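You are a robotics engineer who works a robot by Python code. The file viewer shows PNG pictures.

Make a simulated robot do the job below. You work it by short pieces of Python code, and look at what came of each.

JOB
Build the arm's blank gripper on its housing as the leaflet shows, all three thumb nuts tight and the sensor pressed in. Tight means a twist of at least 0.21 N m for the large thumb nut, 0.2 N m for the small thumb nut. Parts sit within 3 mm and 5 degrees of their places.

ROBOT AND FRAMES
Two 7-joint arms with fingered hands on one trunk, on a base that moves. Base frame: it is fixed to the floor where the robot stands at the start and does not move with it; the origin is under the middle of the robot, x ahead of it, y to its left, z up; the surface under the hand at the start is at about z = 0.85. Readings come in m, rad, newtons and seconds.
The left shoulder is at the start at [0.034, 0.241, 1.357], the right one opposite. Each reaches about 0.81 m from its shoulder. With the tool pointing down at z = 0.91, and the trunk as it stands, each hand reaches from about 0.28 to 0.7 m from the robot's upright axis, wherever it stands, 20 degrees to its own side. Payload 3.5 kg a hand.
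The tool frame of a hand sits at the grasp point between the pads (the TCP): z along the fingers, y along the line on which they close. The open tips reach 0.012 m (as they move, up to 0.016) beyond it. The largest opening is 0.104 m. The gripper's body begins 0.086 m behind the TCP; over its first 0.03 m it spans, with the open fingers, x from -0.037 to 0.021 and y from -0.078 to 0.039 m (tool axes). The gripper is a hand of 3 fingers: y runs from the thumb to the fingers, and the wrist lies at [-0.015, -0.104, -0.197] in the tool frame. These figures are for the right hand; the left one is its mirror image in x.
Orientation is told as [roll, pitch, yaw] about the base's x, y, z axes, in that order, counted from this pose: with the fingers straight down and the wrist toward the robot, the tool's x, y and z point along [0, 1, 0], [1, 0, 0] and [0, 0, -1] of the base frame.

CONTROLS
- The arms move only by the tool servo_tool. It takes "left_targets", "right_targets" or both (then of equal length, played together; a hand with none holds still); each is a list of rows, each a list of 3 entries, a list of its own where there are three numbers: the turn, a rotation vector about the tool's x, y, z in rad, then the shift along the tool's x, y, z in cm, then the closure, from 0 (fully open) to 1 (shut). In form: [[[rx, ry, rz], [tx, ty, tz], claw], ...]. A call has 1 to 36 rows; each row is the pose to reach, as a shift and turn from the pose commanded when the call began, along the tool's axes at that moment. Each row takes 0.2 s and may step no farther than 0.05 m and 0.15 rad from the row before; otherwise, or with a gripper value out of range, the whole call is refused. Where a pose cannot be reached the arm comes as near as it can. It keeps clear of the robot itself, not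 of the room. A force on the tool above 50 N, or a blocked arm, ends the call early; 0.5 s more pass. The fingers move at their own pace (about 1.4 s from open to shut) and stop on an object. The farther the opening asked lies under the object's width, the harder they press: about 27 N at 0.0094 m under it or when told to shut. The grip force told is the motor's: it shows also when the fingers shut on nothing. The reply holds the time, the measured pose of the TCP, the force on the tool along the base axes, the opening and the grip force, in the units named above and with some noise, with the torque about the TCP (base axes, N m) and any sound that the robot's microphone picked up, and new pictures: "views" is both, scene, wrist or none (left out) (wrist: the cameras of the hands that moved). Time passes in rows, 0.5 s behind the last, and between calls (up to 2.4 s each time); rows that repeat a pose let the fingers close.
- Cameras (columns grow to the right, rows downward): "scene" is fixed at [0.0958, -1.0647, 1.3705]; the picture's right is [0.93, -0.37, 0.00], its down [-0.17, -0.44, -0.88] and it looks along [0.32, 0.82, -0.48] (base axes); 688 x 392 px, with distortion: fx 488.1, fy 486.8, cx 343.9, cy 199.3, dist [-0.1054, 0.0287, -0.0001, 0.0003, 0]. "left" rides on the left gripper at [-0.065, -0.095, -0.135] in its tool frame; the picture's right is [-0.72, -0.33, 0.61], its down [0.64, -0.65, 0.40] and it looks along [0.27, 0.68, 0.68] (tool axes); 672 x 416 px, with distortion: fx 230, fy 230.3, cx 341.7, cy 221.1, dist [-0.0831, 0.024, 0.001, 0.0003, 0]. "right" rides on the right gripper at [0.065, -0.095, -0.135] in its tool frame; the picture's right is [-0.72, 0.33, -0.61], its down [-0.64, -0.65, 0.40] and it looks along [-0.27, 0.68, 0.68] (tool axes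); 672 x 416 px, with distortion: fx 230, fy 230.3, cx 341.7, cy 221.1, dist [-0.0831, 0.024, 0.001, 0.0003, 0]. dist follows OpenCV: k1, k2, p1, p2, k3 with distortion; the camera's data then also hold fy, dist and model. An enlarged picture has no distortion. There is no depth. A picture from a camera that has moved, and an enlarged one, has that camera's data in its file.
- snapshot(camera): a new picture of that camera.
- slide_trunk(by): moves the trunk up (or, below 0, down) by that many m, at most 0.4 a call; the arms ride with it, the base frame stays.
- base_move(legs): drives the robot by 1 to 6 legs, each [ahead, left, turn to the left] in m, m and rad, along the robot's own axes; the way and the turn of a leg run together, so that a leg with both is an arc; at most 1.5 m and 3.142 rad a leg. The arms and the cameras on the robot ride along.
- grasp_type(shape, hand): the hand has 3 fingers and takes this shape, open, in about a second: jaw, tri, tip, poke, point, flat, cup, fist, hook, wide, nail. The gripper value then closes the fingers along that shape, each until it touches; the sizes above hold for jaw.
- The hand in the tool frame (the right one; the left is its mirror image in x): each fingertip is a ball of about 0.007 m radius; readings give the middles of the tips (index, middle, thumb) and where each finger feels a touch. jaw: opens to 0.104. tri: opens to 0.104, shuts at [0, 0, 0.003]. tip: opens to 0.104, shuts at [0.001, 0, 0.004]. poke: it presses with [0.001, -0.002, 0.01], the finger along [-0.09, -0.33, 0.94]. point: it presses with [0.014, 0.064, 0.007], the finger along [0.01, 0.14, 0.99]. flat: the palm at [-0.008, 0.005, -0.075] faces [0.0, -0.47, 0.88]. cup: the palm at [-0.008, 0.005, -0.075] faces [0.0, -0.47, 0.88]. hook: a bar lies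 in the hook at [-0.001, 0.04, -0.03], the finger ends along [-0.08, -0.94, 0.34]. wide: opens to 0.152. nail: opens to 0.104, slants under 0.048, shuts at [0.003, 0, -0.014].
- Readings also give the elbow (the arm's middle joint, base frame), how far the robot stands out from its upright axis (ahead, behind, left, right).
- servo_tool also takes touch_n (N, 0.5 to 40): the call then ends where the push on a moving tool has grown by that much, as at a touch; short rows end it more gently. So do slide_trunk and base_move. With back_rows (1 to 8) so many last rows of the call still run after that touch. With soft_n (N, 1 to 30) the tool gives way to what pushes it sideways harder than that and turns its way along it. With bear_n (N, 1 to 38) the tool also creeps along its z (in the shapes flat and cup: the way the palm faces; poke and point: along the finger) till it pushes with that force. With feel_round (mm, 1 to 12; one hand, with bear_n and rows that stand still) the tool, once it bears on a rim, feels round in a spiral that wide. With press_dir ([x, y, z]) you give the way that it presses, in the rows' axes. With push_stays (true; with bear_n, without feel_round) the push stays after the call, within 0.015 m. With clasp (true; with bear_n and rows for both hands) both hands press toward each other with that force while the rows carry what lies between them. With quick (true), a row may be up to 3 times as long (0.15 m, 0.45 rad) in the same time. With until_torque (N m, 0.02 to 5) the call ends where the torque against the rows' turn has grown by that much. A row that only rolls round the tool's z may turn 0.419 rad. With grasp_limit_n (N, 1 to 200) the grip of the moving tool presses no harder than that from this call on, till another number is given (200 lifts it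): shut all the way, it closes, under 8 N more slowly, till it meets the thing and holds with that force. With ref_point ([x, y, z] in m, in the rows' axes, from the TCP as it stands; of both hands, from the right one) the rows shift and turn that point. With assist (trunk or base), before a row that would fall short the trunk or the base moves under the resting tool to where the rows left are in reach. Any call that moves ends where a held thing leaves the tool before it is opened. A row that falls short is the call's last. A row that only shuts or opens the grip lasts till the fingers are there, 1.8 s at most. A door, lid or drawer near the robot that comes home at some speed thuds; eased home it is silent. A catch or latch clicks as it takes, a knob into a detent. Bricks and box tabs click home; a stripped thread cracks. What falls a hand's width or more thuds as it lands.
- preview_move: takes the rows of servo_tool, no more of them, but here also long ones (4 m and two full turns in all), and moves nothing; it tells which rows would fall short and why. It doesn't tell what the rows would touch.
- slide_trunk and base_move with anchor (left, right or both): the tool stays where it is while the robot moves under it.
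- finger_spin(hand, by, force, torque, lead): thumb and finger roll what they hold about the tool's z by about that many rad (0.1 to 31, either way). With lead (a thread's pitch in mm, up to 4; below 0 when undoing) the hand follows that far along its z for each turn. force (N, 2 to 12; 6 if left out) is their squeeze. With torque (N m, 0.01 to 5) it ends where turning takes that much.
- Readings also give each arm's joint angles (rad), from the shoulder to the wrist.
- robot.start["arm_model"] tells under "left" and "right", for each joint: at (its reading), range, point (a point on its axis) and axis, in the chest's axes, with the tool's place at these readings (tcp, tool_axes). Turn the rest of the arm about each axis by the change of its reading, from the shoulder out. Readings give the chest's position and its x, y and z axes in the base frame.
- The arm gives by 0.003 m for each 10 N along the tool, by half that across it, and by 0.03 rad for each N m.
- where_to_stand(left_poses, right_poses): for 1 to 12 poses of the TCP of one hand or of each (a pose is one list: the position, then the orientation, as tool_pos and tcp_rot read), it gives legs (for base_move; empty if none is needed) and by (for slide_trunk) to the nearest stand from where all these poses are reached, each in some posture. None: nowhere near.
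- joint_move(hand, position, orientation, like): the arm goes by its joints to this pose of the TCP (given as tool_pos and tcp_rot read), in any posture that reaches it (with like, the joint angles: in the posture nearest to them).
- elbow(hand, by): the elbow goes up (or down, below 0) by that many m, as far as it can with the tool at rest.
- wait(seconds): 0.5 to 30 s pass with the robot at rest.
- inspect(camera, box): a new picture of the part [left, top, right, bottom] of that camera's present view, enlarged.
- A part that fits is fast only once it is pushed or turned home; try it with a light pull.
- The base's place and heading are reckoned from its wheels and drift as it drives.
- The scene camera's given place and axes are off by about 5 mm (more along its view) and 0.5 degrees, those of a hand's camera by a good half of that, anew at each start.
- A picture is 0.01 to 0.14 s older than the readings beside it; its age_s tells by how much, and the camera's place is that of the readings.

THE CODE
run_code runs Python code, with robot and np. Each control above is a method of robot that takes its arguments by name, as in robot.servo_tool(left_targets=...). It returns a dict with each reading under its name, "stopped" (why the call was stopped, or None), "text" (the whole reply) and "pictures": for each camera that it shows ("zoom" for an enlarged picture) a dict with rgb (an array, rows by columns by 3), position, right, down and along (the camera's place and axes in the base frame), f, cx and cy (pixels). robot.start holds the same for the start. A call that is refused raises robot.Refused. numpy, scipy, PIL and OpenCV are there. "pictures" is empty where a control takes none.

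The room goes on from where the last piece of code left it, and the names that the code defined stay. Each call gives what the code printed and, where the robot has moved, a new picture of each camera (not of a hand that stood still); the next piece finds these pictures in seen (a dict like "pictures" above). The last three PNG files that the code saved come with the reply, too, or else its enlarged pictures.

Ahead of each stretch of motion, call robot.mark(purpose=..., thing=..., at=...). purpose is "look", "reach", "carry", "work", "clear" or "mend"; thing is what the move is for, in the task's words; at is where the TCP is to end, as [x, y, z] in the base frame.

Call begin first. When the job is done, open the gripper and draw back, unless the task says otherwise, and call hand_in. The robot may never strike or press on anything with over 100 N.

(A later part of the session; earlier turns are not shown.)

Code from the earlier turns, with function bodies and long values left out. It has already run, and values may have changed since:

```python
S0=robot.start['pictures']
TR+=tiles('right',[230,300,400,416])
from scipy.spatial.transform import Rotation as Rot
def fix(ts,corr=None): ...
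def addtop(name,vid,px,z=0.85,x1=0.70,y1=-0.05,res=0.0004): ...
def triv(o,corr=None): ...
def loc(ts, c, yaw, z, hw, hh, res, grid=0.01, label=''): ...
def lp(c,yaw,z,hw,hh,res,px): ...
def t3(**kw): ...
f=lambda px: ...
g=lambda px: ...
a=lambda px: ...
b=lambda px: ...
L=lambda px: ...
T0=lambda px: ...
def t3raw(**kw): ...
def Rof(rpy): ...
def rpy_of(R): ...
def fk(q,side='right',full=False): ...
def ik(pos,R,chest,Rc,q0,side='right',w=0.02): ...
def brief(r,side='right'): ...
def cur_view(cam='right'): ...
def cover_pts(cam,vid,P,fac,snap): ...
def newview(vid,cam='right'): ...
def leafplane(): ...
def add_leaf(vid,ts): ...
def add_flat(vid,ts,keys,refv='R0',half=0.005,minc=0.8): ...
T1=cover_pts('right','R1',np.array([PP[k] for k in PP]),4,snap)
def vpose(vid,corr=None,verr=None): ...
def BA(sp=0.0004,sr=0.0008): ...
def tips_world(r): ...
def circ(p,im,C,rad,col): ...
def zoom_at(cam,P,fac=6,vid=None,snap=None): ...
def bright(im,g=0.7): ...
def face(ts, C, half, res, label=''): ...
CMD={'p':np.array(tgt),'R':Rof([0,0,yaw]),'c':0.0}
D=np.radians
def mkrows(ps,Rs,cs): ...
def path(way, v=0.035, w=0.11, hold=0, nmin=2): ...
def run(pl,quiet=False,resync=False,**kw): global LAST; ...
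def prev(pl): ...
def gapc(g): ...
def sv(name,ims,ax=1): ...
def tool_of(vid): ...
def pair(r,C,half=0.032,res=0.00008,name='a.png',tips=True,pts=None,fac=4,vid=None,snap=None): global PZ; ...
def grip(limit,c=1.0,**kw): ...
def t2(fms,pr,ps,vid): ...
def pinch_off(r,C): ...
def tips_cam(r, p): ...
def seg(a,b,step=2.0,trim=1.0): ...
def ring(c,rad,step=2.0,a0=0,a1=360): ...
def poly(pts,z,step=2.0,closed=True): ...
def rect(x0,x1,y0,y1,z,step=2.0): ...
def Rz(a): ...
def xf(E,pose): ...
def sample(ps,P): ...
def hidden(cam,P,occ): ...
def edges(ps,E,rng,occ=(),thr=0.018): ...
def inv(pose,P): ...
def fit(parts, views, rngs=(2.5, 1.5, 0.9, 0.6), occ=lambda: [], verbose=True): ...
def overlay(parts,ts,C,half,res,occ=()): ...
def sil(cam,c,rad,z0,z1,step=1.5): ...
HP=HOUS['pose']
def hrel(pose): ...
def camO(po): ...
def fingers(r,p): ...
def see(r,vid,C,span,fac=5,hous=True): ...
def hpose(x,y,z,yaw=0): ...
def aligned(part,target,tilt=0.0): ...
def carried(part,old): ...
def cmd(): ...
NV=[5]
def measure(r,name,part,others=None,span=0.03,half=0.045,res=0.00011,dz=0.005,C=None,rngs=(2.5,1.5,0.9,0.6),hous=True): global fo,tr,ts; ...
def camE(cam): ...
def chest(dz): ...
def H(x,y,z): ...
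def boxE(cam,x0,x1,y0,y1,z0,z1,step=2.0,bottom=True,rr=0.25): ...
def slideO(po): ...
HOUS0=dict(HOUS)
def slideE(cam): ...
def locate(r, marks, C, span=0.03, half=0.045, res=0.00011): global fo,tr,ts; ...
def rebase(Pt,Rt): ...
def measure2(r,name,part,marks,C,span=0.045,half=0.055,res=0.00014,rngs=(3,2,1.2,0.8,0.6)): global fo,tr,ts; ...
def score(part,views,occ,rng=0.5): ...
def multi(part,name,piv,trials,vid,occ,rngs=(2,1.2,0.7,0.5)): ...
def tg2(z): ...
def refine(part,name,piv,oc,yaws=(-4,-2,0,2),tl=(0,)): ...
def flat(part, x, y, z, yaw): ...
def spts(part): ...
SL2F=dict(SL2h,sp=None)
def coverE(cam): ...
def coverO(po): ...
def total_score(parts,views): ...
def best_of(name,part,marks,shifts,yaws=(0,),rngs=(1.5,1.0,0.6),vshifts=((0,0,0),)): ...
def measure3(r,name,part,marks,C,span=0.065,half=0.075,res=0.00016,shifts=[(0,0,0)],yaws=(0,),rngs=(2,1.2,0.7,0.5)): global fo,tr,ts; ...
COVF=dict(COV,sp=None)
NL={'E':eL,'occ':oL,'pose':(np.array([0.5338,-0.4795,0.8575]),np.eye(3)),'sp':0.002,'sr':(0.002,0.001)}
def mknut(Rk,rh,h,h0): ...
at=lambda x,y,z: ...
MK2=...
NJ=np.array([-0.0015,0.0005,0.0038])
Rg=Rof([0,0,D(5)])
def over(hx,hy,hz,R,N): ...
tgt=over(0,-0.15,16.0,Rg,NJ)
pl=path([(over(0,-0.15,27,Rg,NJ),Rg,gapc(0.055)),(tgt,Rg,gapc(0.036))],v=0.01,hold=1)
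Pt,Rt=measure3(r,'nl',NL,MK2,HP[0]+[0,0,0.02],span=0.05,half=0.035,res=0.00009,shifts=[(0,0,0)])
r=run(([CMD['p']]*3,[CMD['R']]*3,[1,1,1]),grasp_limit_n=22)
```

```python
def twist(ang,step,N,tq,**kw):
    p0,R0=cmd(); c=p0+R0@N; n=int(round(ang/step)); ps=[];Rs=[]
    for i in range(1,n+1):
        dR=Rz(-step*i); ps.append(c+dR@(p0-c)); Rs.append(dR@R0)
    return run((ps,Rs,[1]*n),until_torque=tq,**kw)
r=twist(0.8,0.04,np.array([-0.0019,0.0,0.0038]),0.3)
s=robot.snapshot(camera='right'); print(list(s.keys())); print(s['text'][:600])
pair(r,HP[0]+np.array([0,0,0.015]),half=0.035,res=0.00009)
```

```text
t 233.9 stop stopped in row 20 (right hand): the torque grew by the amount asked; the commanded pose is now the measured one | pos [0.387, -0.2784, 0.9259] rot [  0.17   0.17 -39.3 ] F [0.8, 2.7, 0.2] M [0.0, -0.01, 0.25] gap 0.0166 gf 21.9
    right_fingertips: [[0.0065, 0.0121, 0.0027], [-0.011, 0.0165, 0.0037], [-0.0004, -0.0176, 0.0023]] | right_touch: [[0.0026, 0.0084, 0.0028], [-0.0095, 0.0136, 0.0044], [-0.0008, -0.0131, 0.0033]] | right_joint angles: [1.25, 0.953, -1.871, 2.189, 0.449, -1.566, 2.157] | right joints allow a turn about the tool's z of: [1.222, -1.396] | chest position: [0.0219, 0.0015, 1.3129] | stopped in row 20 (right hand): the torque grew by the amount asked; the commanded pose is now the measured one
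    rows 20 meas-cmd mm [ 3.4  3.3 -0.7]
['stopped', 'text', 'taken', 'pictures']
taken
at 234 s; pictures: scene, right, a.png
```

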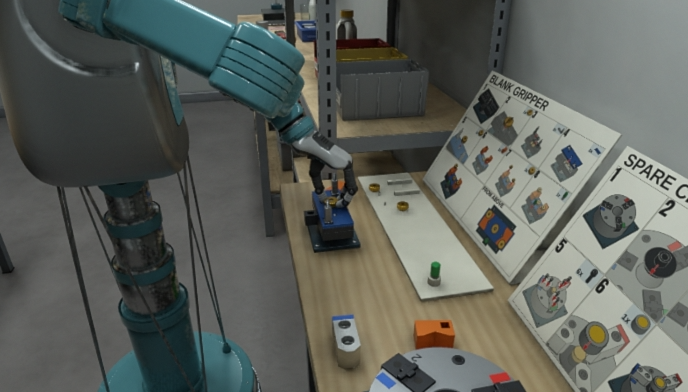

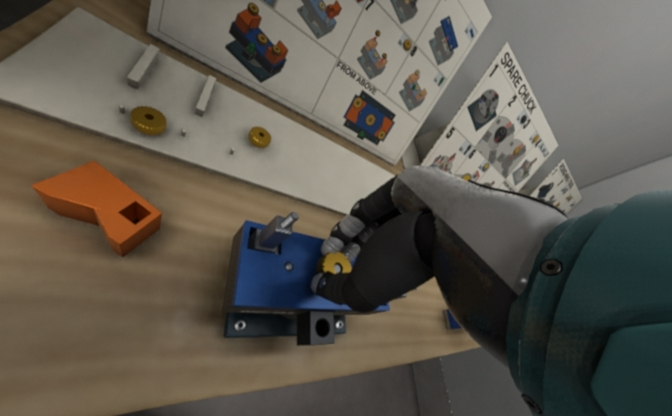

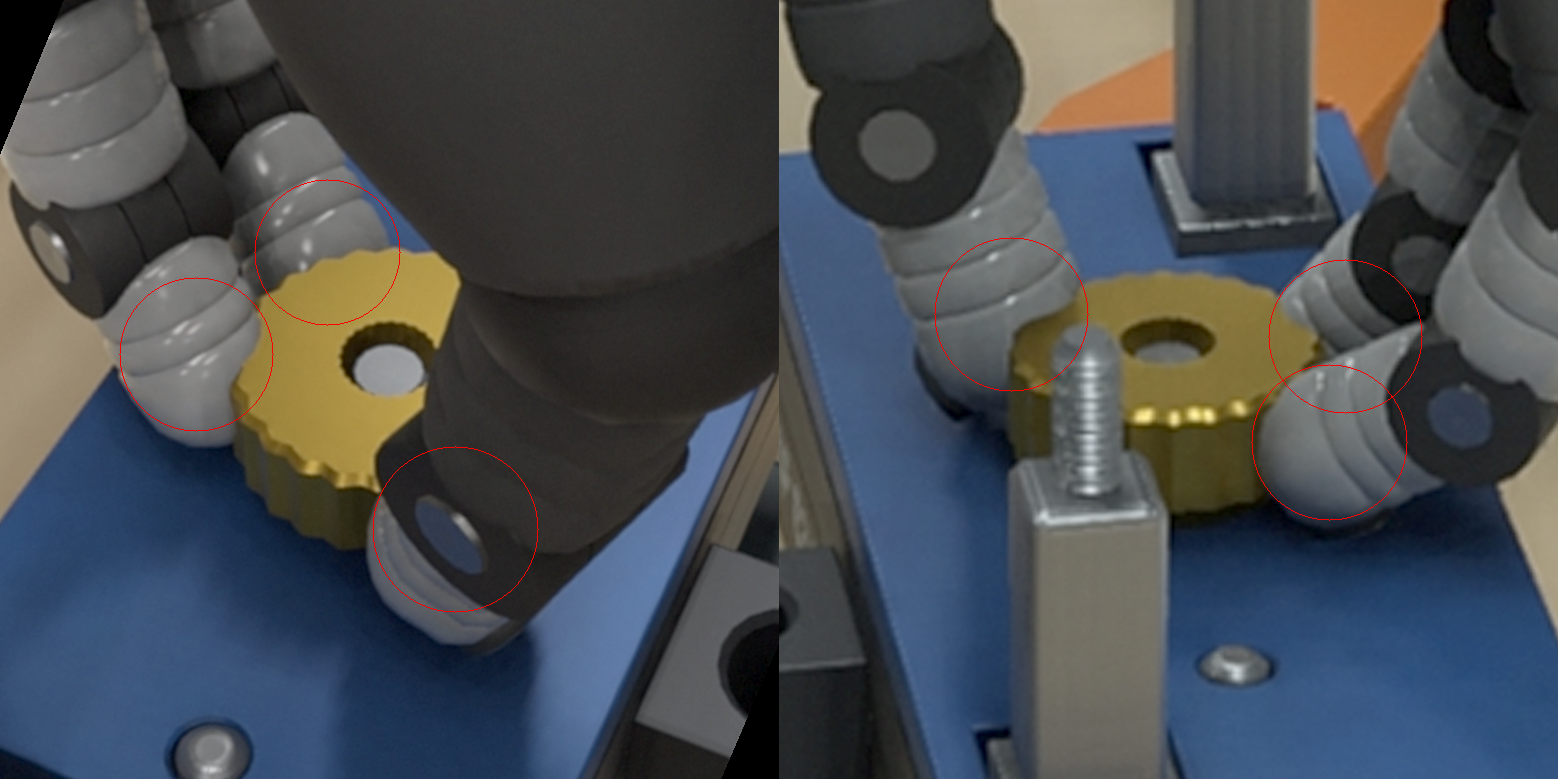

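```python
for i in range(2):
    r=robot.wait(seconds=0.5); brief(r); print([l for l in r['text'].split('\n') if 'mean' in l or 'touch' in l])
Pt,Rt=measure3(r,'nl',NL,MK2,HP[0]+[0,0,0.02],span=0.05,half=0.05,res=0.00013,shifts=[(0,0,0)])
print(hrel(NL['pose'])); print(hrel((Pt,Rt)))
```

```text
t 234.4 stop None | pos [0.387, -0.2784, 0.926] rot [  0.17   0.11 -39.3 ] F [1.4, 2.5, -0.3] M [-0.02, 0.02, 0.3] gap 0.0166 gf 22.3
['left_mean force: [0.17, -0.17, -0.13]', 'right_mean force: [1.74, 2.67, -0.05]', 'right_touch: [[0.0032, 0.0092, 0.0033], [-0.0108, 0.0134, 0.0044], [-0.0009, -0.0132, 0.0029]]']
t 234.9 stop None | pos [0.387, -0.2784, 0.926] rot [  0.17   0.11 -39.3 ] F [1.4, 3.1, -0.1] M [-0.03, -0.01, 0.25] gap 0.0166 gf 21.9
['left_mean force: [0.33, -0.31, 0.05]', 'right_mean force: [1.46, 2.6, -0.27]', 'right_touch: [[0.0033, 0.0092, 0.0025], [-0.01, 0.0127, 0.0033], [-0.0007, -0.0127, 0.0033]]']
score 0.752 nl [-0.21  0.05  6.31] [ 0.65  0.22 22.48] in tool [-6.41  0.94 13.11] true-cmd [-1.04  1.39  0.32]
(array([-0.21,  0.05,  6.31]), array([ 0.65,  0.22, 22.48]))
(array([ 2.1 ,  6.  , 19.47]), array([-179.72,   -0.37,   60.9 ]))
at 235 s; pictures: scene, a.png
```

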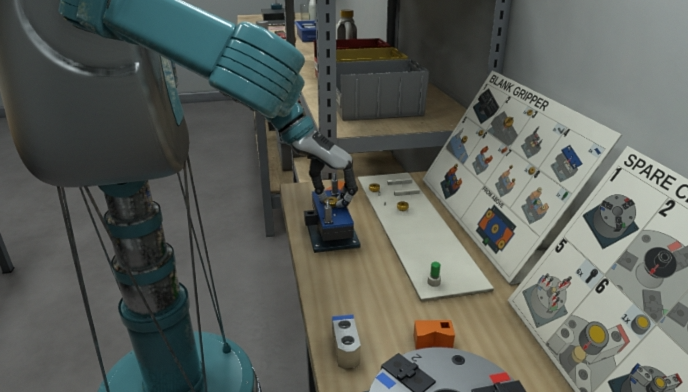

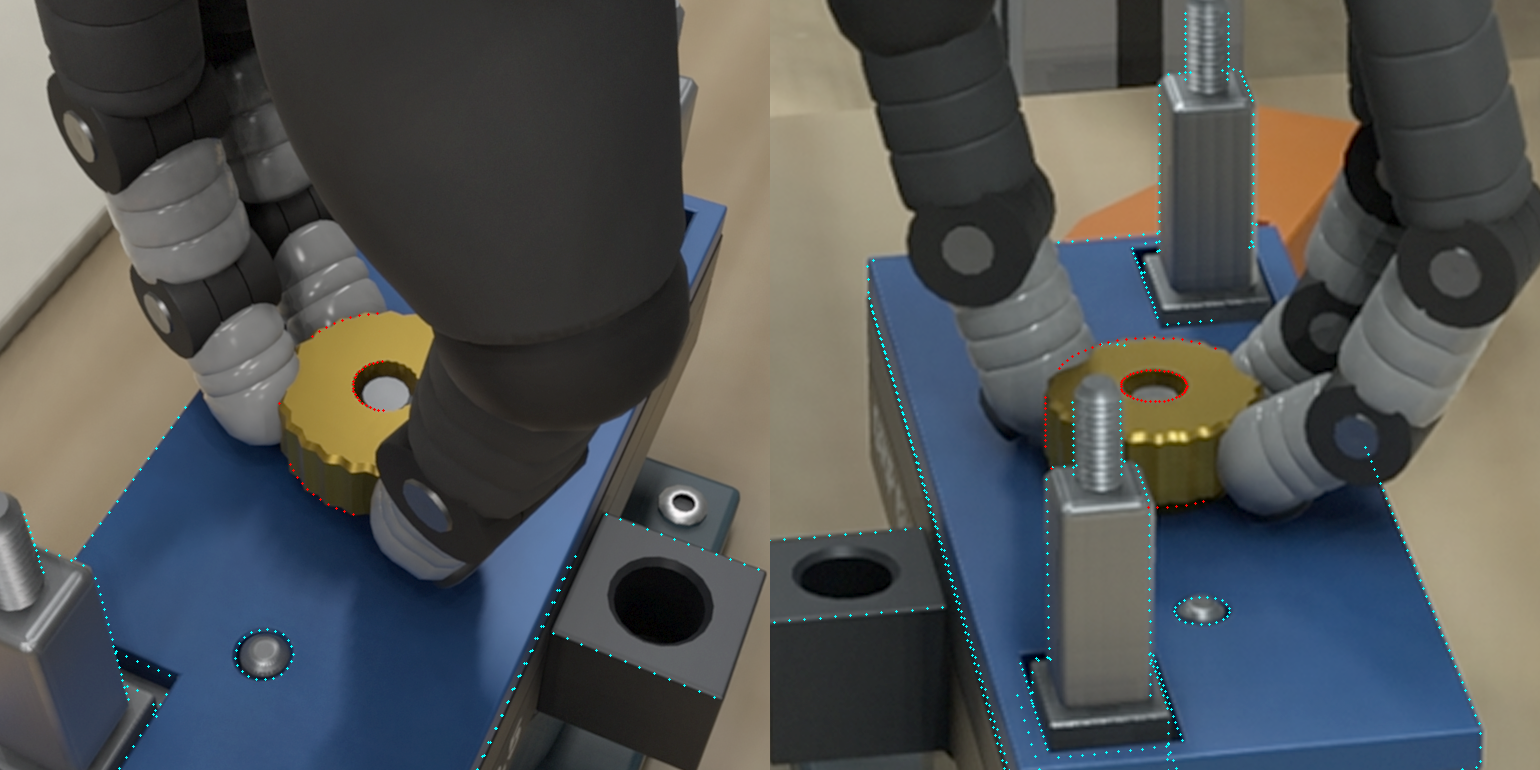

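```python
vidA='R%d'%NV[0]
snap=cur_view('right')[0]
CA=np.array([0.452,-0.142,0.868])
B=np.array([CA+np.array([i,j,k])*0.04 for i in(-1,1) for j in(-1,1) for k in(-0.5,0.5)])
TA=cover_pts('right',vidA,B,5,snap)
imA,fmA=face(TA,CA,0.045,0.0001)
CB=np.array([0.41,-0.63,0.868])
B=np.array([CB+np.array([i,j,k])*0.04 for i in(-1,1) for j in(-1,1) for k in(-0.5,0.5)])
TB=cover_pts('scene','S0',B,6,dict(S0['scene']))
imB,fmB=face(TB,CB,0.045,0.0001)
sv('a.png',[imA,imB])
```

```text
at 235 s; pictures: a.png
```

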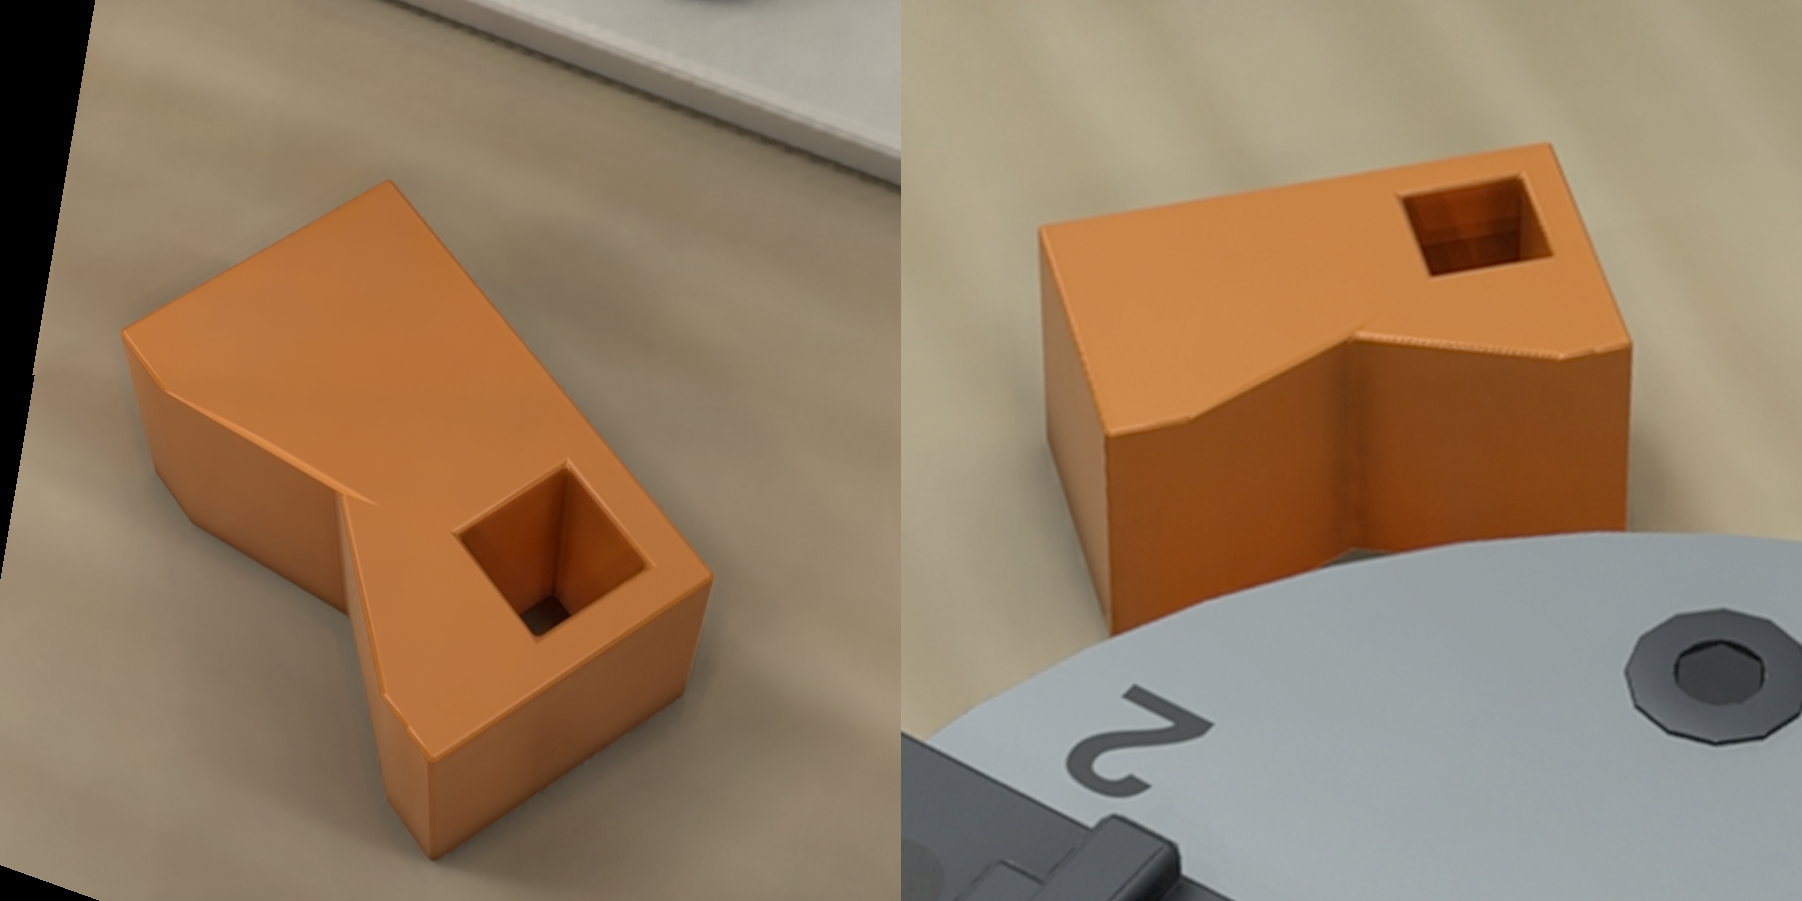

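```python
def onz(ts,fm,px,z):
    pos=fix(ts[:1])[0]['position']; X=fm(px); return pos+(X-pos)*(z-pos[2])/(X[2]-pos[2])
pa=dict(bf=(390,179),ff=(122,331),nf=(165,391),v=(338,492),nn=(383,696),fn=(431,762),bn=(714,575),h1=(568,458),h2=(452,533),h3=(538,643),h4=(657,568))
pb=dict(bf=(1039,228),ff=(1108,436),nf=(1193,421),v=(1355,337),nn=(1560,359),fn=(1632,345),bn=(1551,142),h1=(1396,194),h2=(1430,279),h3=(1555,256),h4=(1523,173))
for nm,ts_,fm,pp,off in(('A',TA,fmA,pa,0),('B',TB,fmB,pb,901)):
    P={k:onz(ts_,fm,(v[0]-off,v[1]),0.8785) for k,v in pp.items()}
    c=np.mean([P['h%d'%i] for i in(1,2,3,4)],0); d=P['bf']-P['bn']+P['ff']-P['fn']; yw=np.arctan2(d[1],d[0])
    print(nm,c.round(4),np.degrees(yw).round(2)); print({k:tuple((Rz(yw).T@(v-c)*1000)[:2].round(1)) for k,v in P.items()})
    if nm=='A': cA,yA=c,yw; PA_=P
    else: cB,yB=c,yw; PB_=P
# height: vertical edges
def onvert(ts,fm,px,P):
    pos=fix(ts[:1])[0]['position']; d=fm(px)-pos; s=((P-pos)[:2]@d[:2])/(d[:2]@d[:2]); return pos+d*s
for k,px in(('fn',(434,860)),('bn',(685,695)),('ff',(155,468))): print(k,onvert(TA,fmA,px,PA_[k]).round(4),PA_[k].round(4))
print(onvert(TB,fmB,(1048-901,438),PB_['bf']).round(4))
```

```text
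A [ 0.439  -0.1553  0.8785] 49.07
{'bf': (np.float64(43.0), np.float64(-10.5)), 'ff': (np.float64(42.9), np.float64(20.9)), 'nf': (np.float64(34.8), np.float64(20.9)), 'v': (np.float64(16.3), np.float64(13.2)), 'nn': (np.float64(-3.1), np.float64(21.0)), 'fn': (np.float64(-10.7), np.float64(21.0)), 'bn': (np.float64(-10.4), np.float64(-10.6)), 'h1': (np.float64(7.0), np.float64(-6.7)), 'h2': (np.float64(6.7), np.float64(6.8)), 'h3': (np.float64(-6.8), np.float64(6.6)), 'h4': (np.float64(-6.9), np.float64(-6.7))}
B [ 0.4331 -0.6195  0.8785] 158.59
{'bf': (np.float64(43.0), np.float64(-10.5)), 'ff': (np.float64(43.0), np.float64(21.1)), 'nf': (np.float64(34.4), np.float64(21.1)), 'v': (np.float64(16.0), np.float64(13.2)), 'nn': (np.float64(-2.9), np.float64(21.3)), 'fn': (np.float64(-10.4), np.float64(21.1)), 'bn': (np.float64(-10.8), np.float64(-10.5)), 'h1': (np.float64(6.7), np.float64(-6.6)), 'h2': (np.float64(6.6), np.float64(6.7)), 'h3': (np.float64(-6.5), np.float64(6.5)), 'h4': (np.float64(-6.7), np.float64(-6.5))}
fn [ 0.4162 -0.1497  0.8499] [ 0.4162 -0.1496  0.8785]
bn [ 0.4402 -0.1703  0.8487] [ 0.4402 -0.1701  0.8785]
ff [ 0.4512 -0.109   0.8496] [ 0.4513 -0.1092  0.8785]
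[ 0.397  -0.5941  0.8493]
at 235 s; pictures: none, as the robot has not moved
```

```python
JH=28.4
JO=np.array([(-10.6,-10.5),(43,-10.5),(43,21),(34.8,21),(16,13.2),(-2.9,21),(-10.6,21)])  # counter-clockwise
def jawE(cam,H=None,rr=0.2):
    H=JH if H is None else H; c=cam*1000; out=[]; n_=len(JO); vis=[]
    for i in range(n_):
        a,b=JO[i],JO[(i+1)%n_]; t=(b-a)/np.linalg.norm(b-a); nn=np.array([t[1],-t[0]]); v=(c[:2]-a)@nn>0; vis.append(v)
        if v:
            out.append(seg(list(a-rr*nn)+[rr],list(b-rr*nn)+[rr],2.0))
            out.append(seg(list(a-rr*nn)+[H-rr],list(b-rr*nn)+[H-rr],3.0))
        else: out.append(seg(list(a-rr*nn)+[H-rr],list(b-rr*nn)+[H-rr],2.0))
    for i in (0,1,2,6):
        if vis[i]!=vis[i-1]:
            q=JO[i]-np.sign(JO[i]-np.array([16,5]))*rr; out.append(seg(list(q)+[0],list(q)+[H],2.0))
    out.append(rect(-6.4,6.4,-6.4,6.4,H-0.2,1.5))
    return np.vstack(out)
def jawO(po): return [('b',po,(7,-10.1,0.3),(42.6,12.8,JH-0.4)),('b',po,(-10.2,-10.1,0.3),(-7,20.5,JH-0.4)),('b',po,(-7,-10.1,0.3),(7,-7,JH-0.4)),('b',po,(-7,7,0.3),(7,16,JH-0.4)),('b',po,(28,12,0.3),(42.6,18,JH-0.4))]
JA=dict(E=jawE,occ=jawO,pose=(cA-[0,0,JH/1000],Rz(yA)),sp=0.004,sr=(0.004,0.05))
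JB=dict(E=jawE,occ=jawO,pose=(cB-[0,0,JH/1000],Rz(yB)),sp=0.004,sr=(0.004,0.05))
fit({'ja':JA},{vidA:(TA,False),'R0':(TR,False),'R1':(T1,False)},rngs=(1.5,1.0,0.6))
print(JA['pose'][0].round(4),np.degrees(Rot.from_matrix(JA['pose'][1]).as_euler('xyz')).round(2))
B=np.array([CB+np.array([i,j,k])*0.04 for i in(-1,1) for j in(-1,1) for k in(-0.5,0.5)])
JB['sp']=np.array([0.004,0.004,0.0003]); JB['pose']=(np.r_[JB['pose'][0][:2],JA['pose'][0][2]],JB['pose'][1])
fit({'jb':JB},{'S0':(TB,False)},rngs=(1.5,1.0,0.6))
print(JB['pose'][0].round(4),np.degrees(Rot.from_matrix(JB['pose'][1]).as_euler('xyz')).round(2))
sv('a.png',[overlay({'ja':JA},TA,CA,0.04,0.00011),overlay({'jb':JB},TB,CB+[0.005,0.005,0],0.04,0.00011)])
sv('b.png',[overlay({'ja':JA},t,CA,0.04,0.00011) for t in (TR,T1)])
```

```text
R45/ja n=172 in=97; R0/ja n=149 in=105; R1/ja n=141 in=86
[ 0.4386 -0.1553  0.8505] [ 0.61  0.2  49.57]
Traceback (most recent call last):
  File "code94", line 23, in <module>
    fit({'jb':JB},{'S0':(TB,False)},rngs=(1.5,1.0,0.6))
    ~~~^^^^^^^^^^^^^^^^^^^^^^^^^^^^^^^^^^^^^^^^^^^^^^^^
  File "code38", line 53, in fit
    free=[k for k,v in parts.items() if v.get('sp')]; fv=[v for v,(t,f) in views.items() if f]
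                                        ~~~~~^^^^^^
ValueError: The truth value of an array with more than one element is ambiguous. Use a.any() or a.all()
at 235 s; pictures: none, as the robot has not moved
```

```python
JB['sp']=0.002
fit({'jb':JB},{'S0':(TB,False),'R0':(TR,False),'R1':(T1,False)},rngs=(2.5,1.5,1.0,0.6))
print(JB['pose'][0].round(4),np.degrees(Rot.from_matrix(JB['pose'][1]).as_euler('xyz')).round(2))
sv('a.png',[overlay({'ja':JA},TA,CA,0.04,0.00011),overlay({'jb':JB},TB,CB+[0.005,0.005,0],0.04,0.00011)])
sv('b.png',[overlay({'ja':JA},TR,CA,0.04,0.00011),overlay({'jb':JB},TR,CB,0.04,0.00011)])
```

```text
S0/jb n=153 in=109; R0/jb n=19 in=12
[ 0.4325 -0.6199  0.8511] [ -0.41  -0.23 158.58]
at 235 s; pictures: a.png, b.png
```

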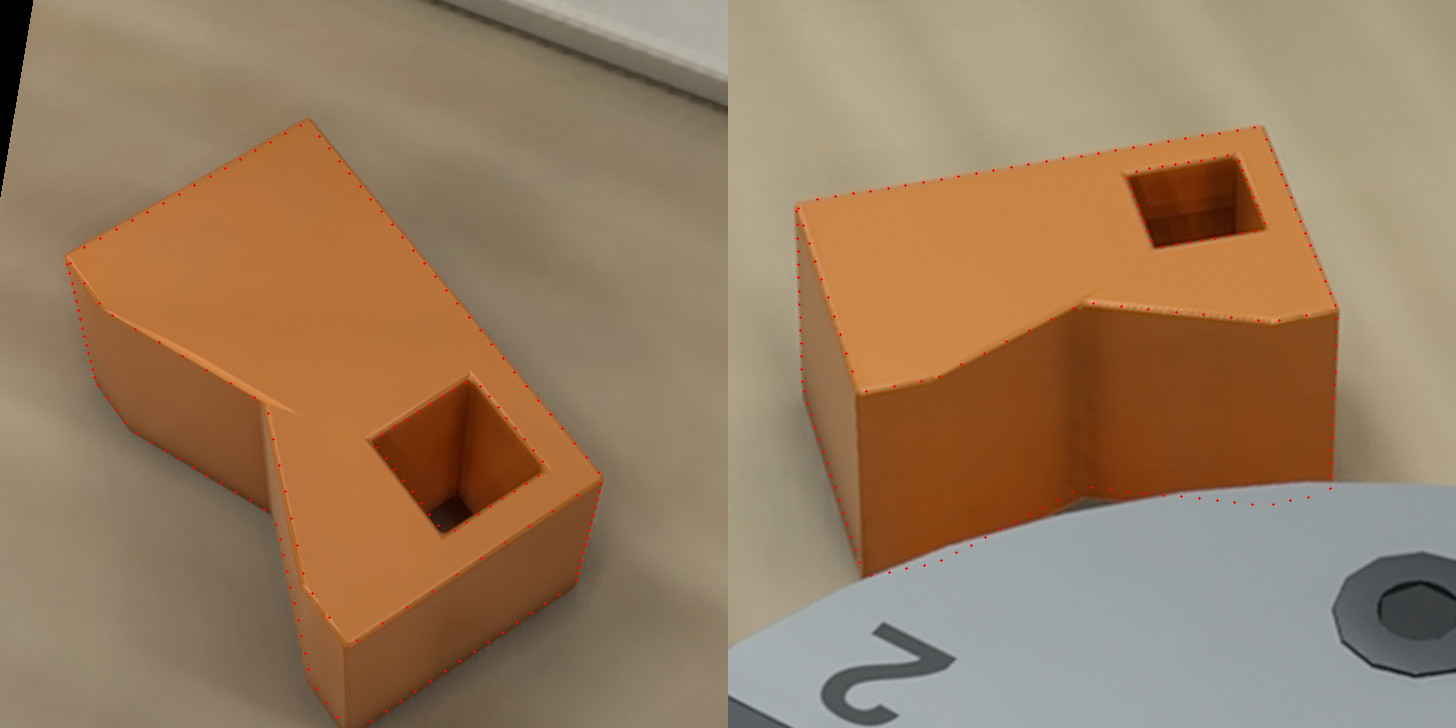

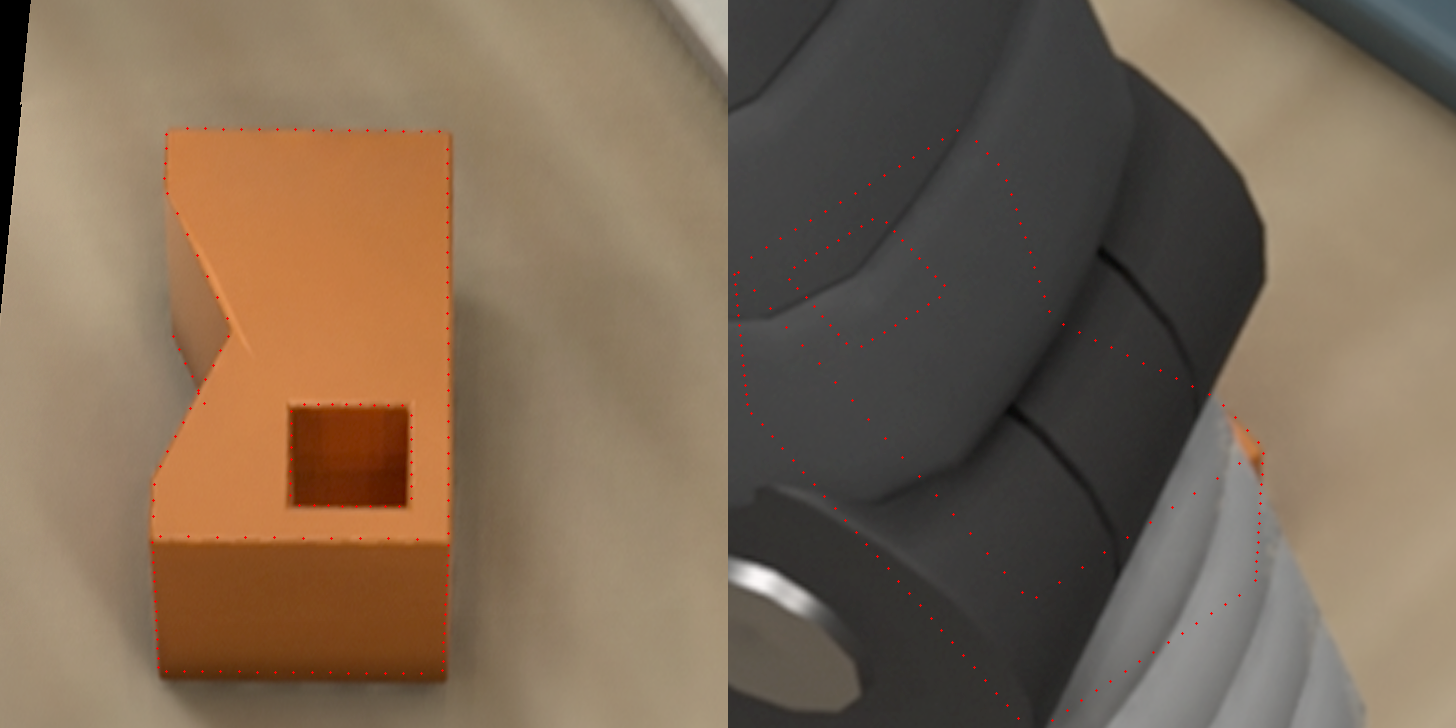

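```python
JH=28.8
JA['pose']=(np.array([0.4387,-0.1554,0.8503]),Rz(D(49.3))); JB['pose']=(np.array([0.4327,-0.6198,0.8505]),Rz(D(158.6)))
NG=np.array([0,0.001,0.0038])
def jawgrip(J,flip,dz=0):
    p,R=J['pose']; yw=np.arctan2(R[1,0],R[0,0])-(np.pi if flip else 0); Rt_=Rof([0,0,yw])
    return p+R@np.array([16.2,2.5 if flip else 6.5,JH-8])/1000-Rt_@NG+[0,0,dz],Rt_
gA,RA=jawgrip(JA,False); print(gA,np.degrees(rpy_of(RA)))
CMD['p']=np.array(r['right_tool_pos']); CMD['R']=Rof(r['right_tcp_rot']); CMD['c']=1
p0=CMD['p'].copy()
robot.mark(purpose='clear',thing='large thumb nut',at=[float(p0[0]),float(p0[1]),0.985])
r=run(([p0],[CMD['R']],[gapc(0.042)]))
robot.mark(purpose='reach',thing='orange jaw',at=[float(x) for x in gA])
pl=path([(p0+[0,0,0.03],None,gapc(0.05)),(np.array([0.395,-0.26,0.992]),D(-25),gapc(0.06)),(np.array([gA[0]-0.008,gA[1]-0.016,0.985]),D(38),gapc(0.074)),(gA+[0,0,0.035],RA,gapc(0.074))],v=0.03,w=0.12,hold=1)
prev(pl); r=run(pl)
Pt,Rt=locate(r,{'ja':JA,'h':HOUS0,'s2':SL2F,'cov':COVF},CA,span=0.04,half=0.06,res=0.00016)
```

```text
[ 0.44368402 -0.13963772  0.8749    ] [ 0.   0.  49.3]
t 236.4 stop None | pos [0.385, -0.279, 0.9271] rot [  0.11   0.06 -39.94] F [0.5, -0.4, 0.4] M [0.0, 0.02, 0.01] gap 0.0419 gf 0.1
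    right_mean force: [0.76, 0.99, -0.06] | right_fingertips: [[0.0059, 0.029, 0.0038], [-0.0113, 0.0286, 0.0042], [-0.0002, -0.0299, 0.0027]] | right_joint angles: [1.25, 0.955, -1.871, 2.189, 0.454, -1.571, 2.162] | right joints allow a turn about the tool's z of: [1.222, -1.396] | chest position: [0.0217, 0.0013, 1.3129]
    rows 1 meas-cmd mm [-2.  -0.6  1.1]
preview: every row is in reach | right fingertips at the last pose, as now bent (base frame): [[0.458, -0.115, 0.906], [0.47, -0.126, 0.906], [0.424, -0.163, 0.908]]
t 240.7 stop None | pos [0.4436, -0.1398, 0.9111] rot [ 0.    0.   48.82] F [0.2, 0.5, -0.3] M [-0.05, 0.01, -0.03] gap 0.0745 gf 0.1
    right_fingertips: [[0.007, 0.0439, 0.0041], [-0.011, 0.0431, 0.0042], [-0.0001, -0.0445, 0.0026]] | right_joint angles: [1.447, 0.775, -2.042, 1.82, 0.826, -0.45, 0.648] | right joints allow a turn about the tool's z of: [2.793, -0.175] | chest position: [0.0216, 0.0013, 1.3131]
    rows 20 meas-cmd mm [-0.1 -0.2  1.2]
  R46/ja n=136 in=110; R46/h n=33 in=28; R46/s2 n=11 in=6; R46/cov n=45 in=41
  view R46 err mm [ 1.12 -2.42 -2.52] mrad [ 0.3 -2.3 -1.1]
tool true [ 0.4439 -0.1405  0.9087] [ 3.000e-02 -4.000e-02  4.878e+01] true-cmd [ 0.26 -0.84 -1.17]
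at 241 s; pictures: scene, right, a.png
```

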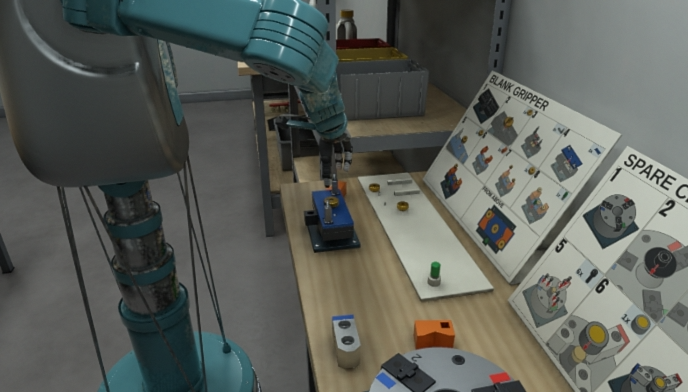

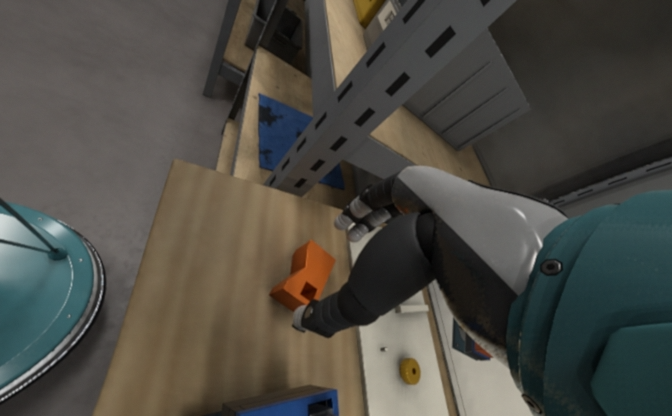

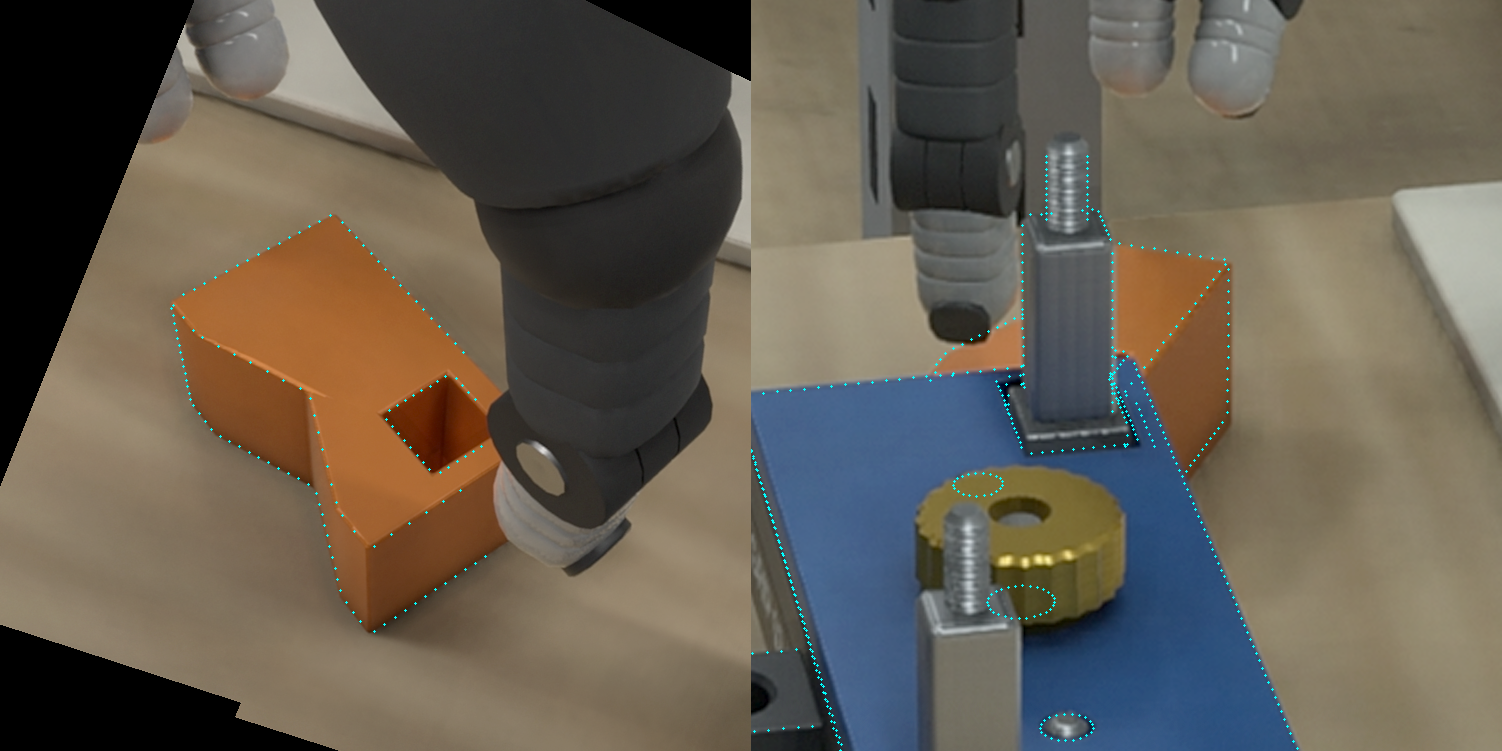

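```python
rebase(Pt,Rt)
pl=path([(gA+[0,0,0.012],RA,gapc(0.07)),(gA,RA,gapc(0.064))],v=0.012,hold=1)
r=run(pl,touch_n=None) if False else run(pl)
r=grip(12)
Pt,Rt=measure3(r,'ja',JA,{'h':HOUS0,'s2':SL2F,'cov':COVF},CA,span=0.04,half=0.05,res=0.00013)
print(JA['pose'][0].round(4))
```

```text
t 242.2 stop None | pos [0.4433, -0.1376, 0.8773] rot [ 0.06  0.   49.45] F [0.0, -0.2, 0.8] M [0.02, -0.05, 0.01] gap 0.0644 gf 0.0
    right_fingertips: [[0.0063, 0.0389, 0.004], [-0.0113, 0.0393, 0.0033], [-0.0001, -0.0389, 0.0024]] | right_joint angles: [1.37, 0.735, -2.046, 1.735, 0.757, -0.396, 0.67] | right joints allow a turn about the tool's z of: [2.967, -0.175] | chest position: [0.0217, 0.0013, 1.3126]
    rows 6 meas-cmd mm [-0.4  2.   2.4]
t 243.7 stop None | pos [0.4432, -0.1377, 0.8772] rot [ 0.06  0.11 49.22] F [0.5, 0.5, -0.1] M [0.01, -0.02, 0.03] gap 0.0474 gf 12.2
    right_mean force: [0.1, 0.19, 0.05] | right_fingertips: [[0.0058, 0.0287, 0.0042], [-0.0111, 0.0288, 0.0047], [0.0, -0.034, 0.0026]] | right_touch: [[0.0057, 0.0245, 0.0039], [-0.0113, 0.0247, 0.0041], [-0.0003, -0.029, 0.0025]] | right_joint angles: [1.368, 0.737, -2.044, 1.735, 0.756, -0.396, 0.67] | right joints allow a turn about the tool's z of: [2.967, -0.175] | chest position: [0.0218, 0.0013, 1.3126]
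    rows 1 meas-cmd mm [-0.5  1.9  2.3]
score 0.305 ja [ 30.4  132.73 -56.94] [ 0.38  0.23 58.99] in tool [ -6.21 -18.47  25.8 ] true-cmd [0.34 0.05 0.58]
[ 0.4367 -0.1576  0.8496]
at 244 s; pictures: scene, right, a.png
```

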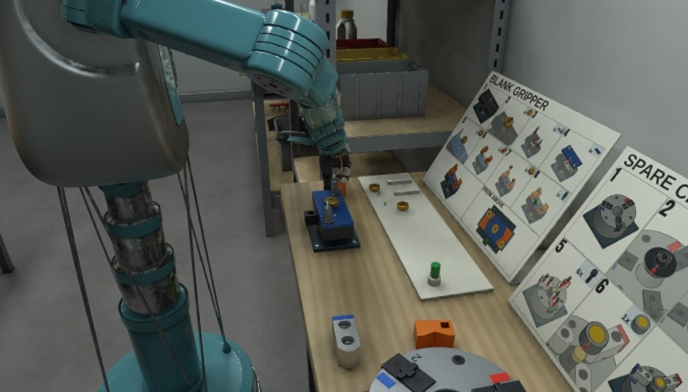

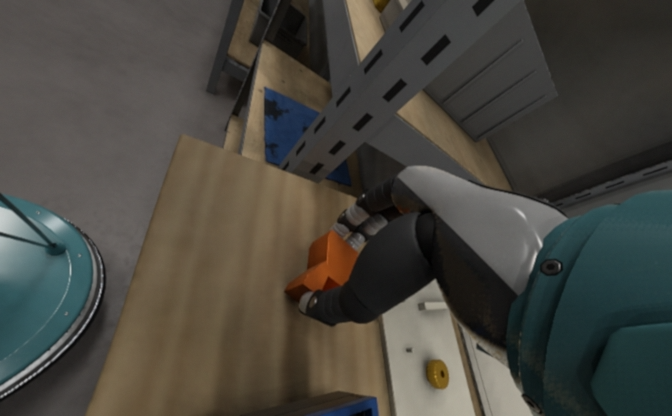

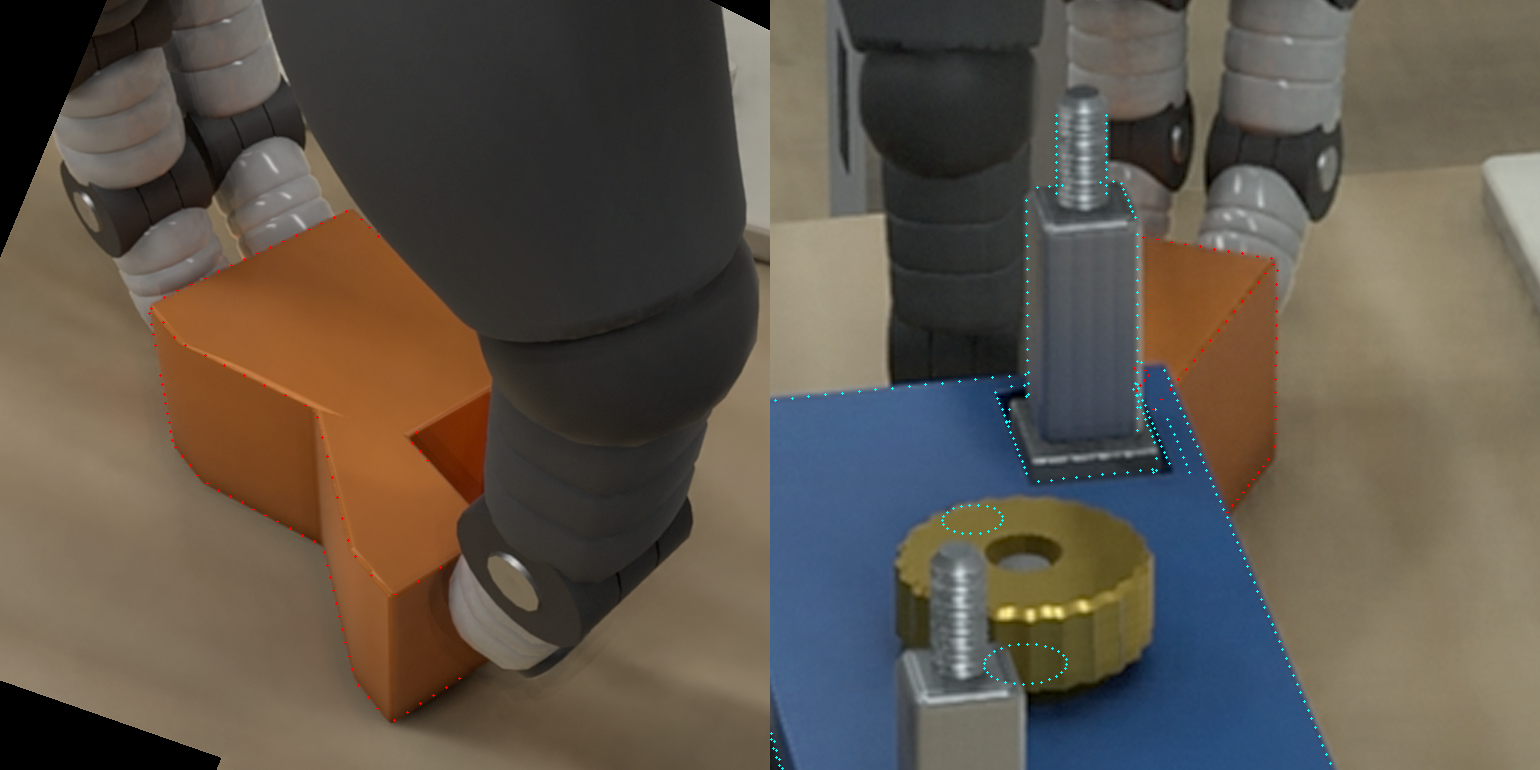

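```python
rebase(Pt,Rt); old=cmd(); JA['sr']=(0.05,0.05)
NL['pose']=hpose(0,0,6.4); MK3=dict(MK2,nl=NL)
tp,tR=aligned(JA['pose'],hpose(-15.9,-53.8,55,0),0)
fin,_=aligned(JA['pose'],hpose(-15.9,-53.8,7.6,0),0)
robot.mark(purpose='carry',thing='orange jaw',at=[float(x) for x in fin])
p0=CMD['p'].copy()
pl=path([(p0+[0,0,0.02],None,1),(p0+[-0.002,-0.003,0.085],D(46),1),(np.array([0.430,-0.175,1.0]),D(35),1),(tp+[0.005,0.015,0.013],D(-5),1),(tp,tR,1)],v=0.03,w=0.11,hold=1)
# clearance of the jaw's bottom over the left stud
for p,R in zip(pl[0],pl[1]):
    q=p+R@old[1].T@(JA['pose'][0]-old[0]); print(hrel((q,R@old[1].T@JA['pose'][1]))[0],end=' ')
prev(pl)
```

```text
[ 30.42 132.72 -50.21] [ 30.43 132.64 -29.92] [ 29.75 131.74  -1.9 ] [ 28.34 129.86  24.32] [ 24.85 119.44  49.96] [19.21 98.71 67.32] [14.33 80.42 67.74] [ 9.49 61.26 67.88] [ 4.72 41.52 67.98] [ 0.09 21.55 68.04] [-4.35  1.68 68.07] [ -8.54 -17.75  68.08] [-12.43 -36.38  68.06] [-15.07 -49.53  60.04] [-15.9 -53.8  55. ] [-15.9 -53.8  55. ] preview: every row is in reach | right fingertips at the last pose, as now bent (base frame): [[0.405, -0.328, 0.986], [0.402, -0.345, 0.986], [0.342, -0.323, 0.987]]
at 244 s; pictures: scene
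```

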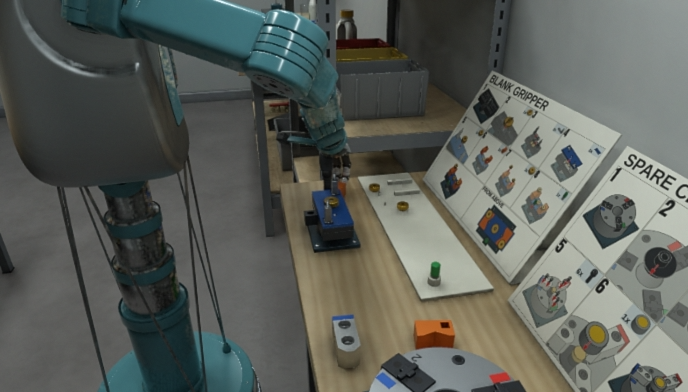

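```python
r=run(pl); JA['pose']=carried(JA['pose'],old)
CP1=hpose(-5,-50,45)[0]
Pt,Rt=measure3(r,'ja',JA,MK3,CP1,span=0.06,half=0.055,res=0.00014,shifts=[(0,0,0),(0,0,-1.5),(1.5,0,0),(-1.5,0,0),(0,1.5,0),(0,-1.5,0)])
```

```text
t 247.1 stop None | pos [0.3744, -0.3284, 0.9905] rot [-0.17  0.06 -9.57] F [0.6, -0.4, -1.6] M [0.01, 0.0, 0.02] gap 0.0464 gf 12.0
    right_fingertips: [[0.0048, 0.0286, 0.0045], [-0.0111, 0.0288, 0.0047], [-0.0002, -0.0348, 0.0033]] | right_touch: [[0.0047, 0.0235, 0.004], [-0.0109, 0.0239, 0.004], [-0.0002, -0.0298, 0.0024]] | right_joint angles: [1.51, 1.407, -1.976, 2.363, 0.476, -1.077, 1.489] | right joints allow a turn about the tool's z of: [1.745, -0.698] | chest position: [0.0218, 0.0012, 1.3126]
    rows 16 meas-cmd mm [-2.3  1.1  2.8]
score 0.672 ja [-17.32 -53.63  55.57] [2.74 0.48 0.54] in tool [ -6.27 -17.86  27.42] true-cmd [-1.94  0.64  2.16]
at 247 s; pictures: scene, right, a.png
```

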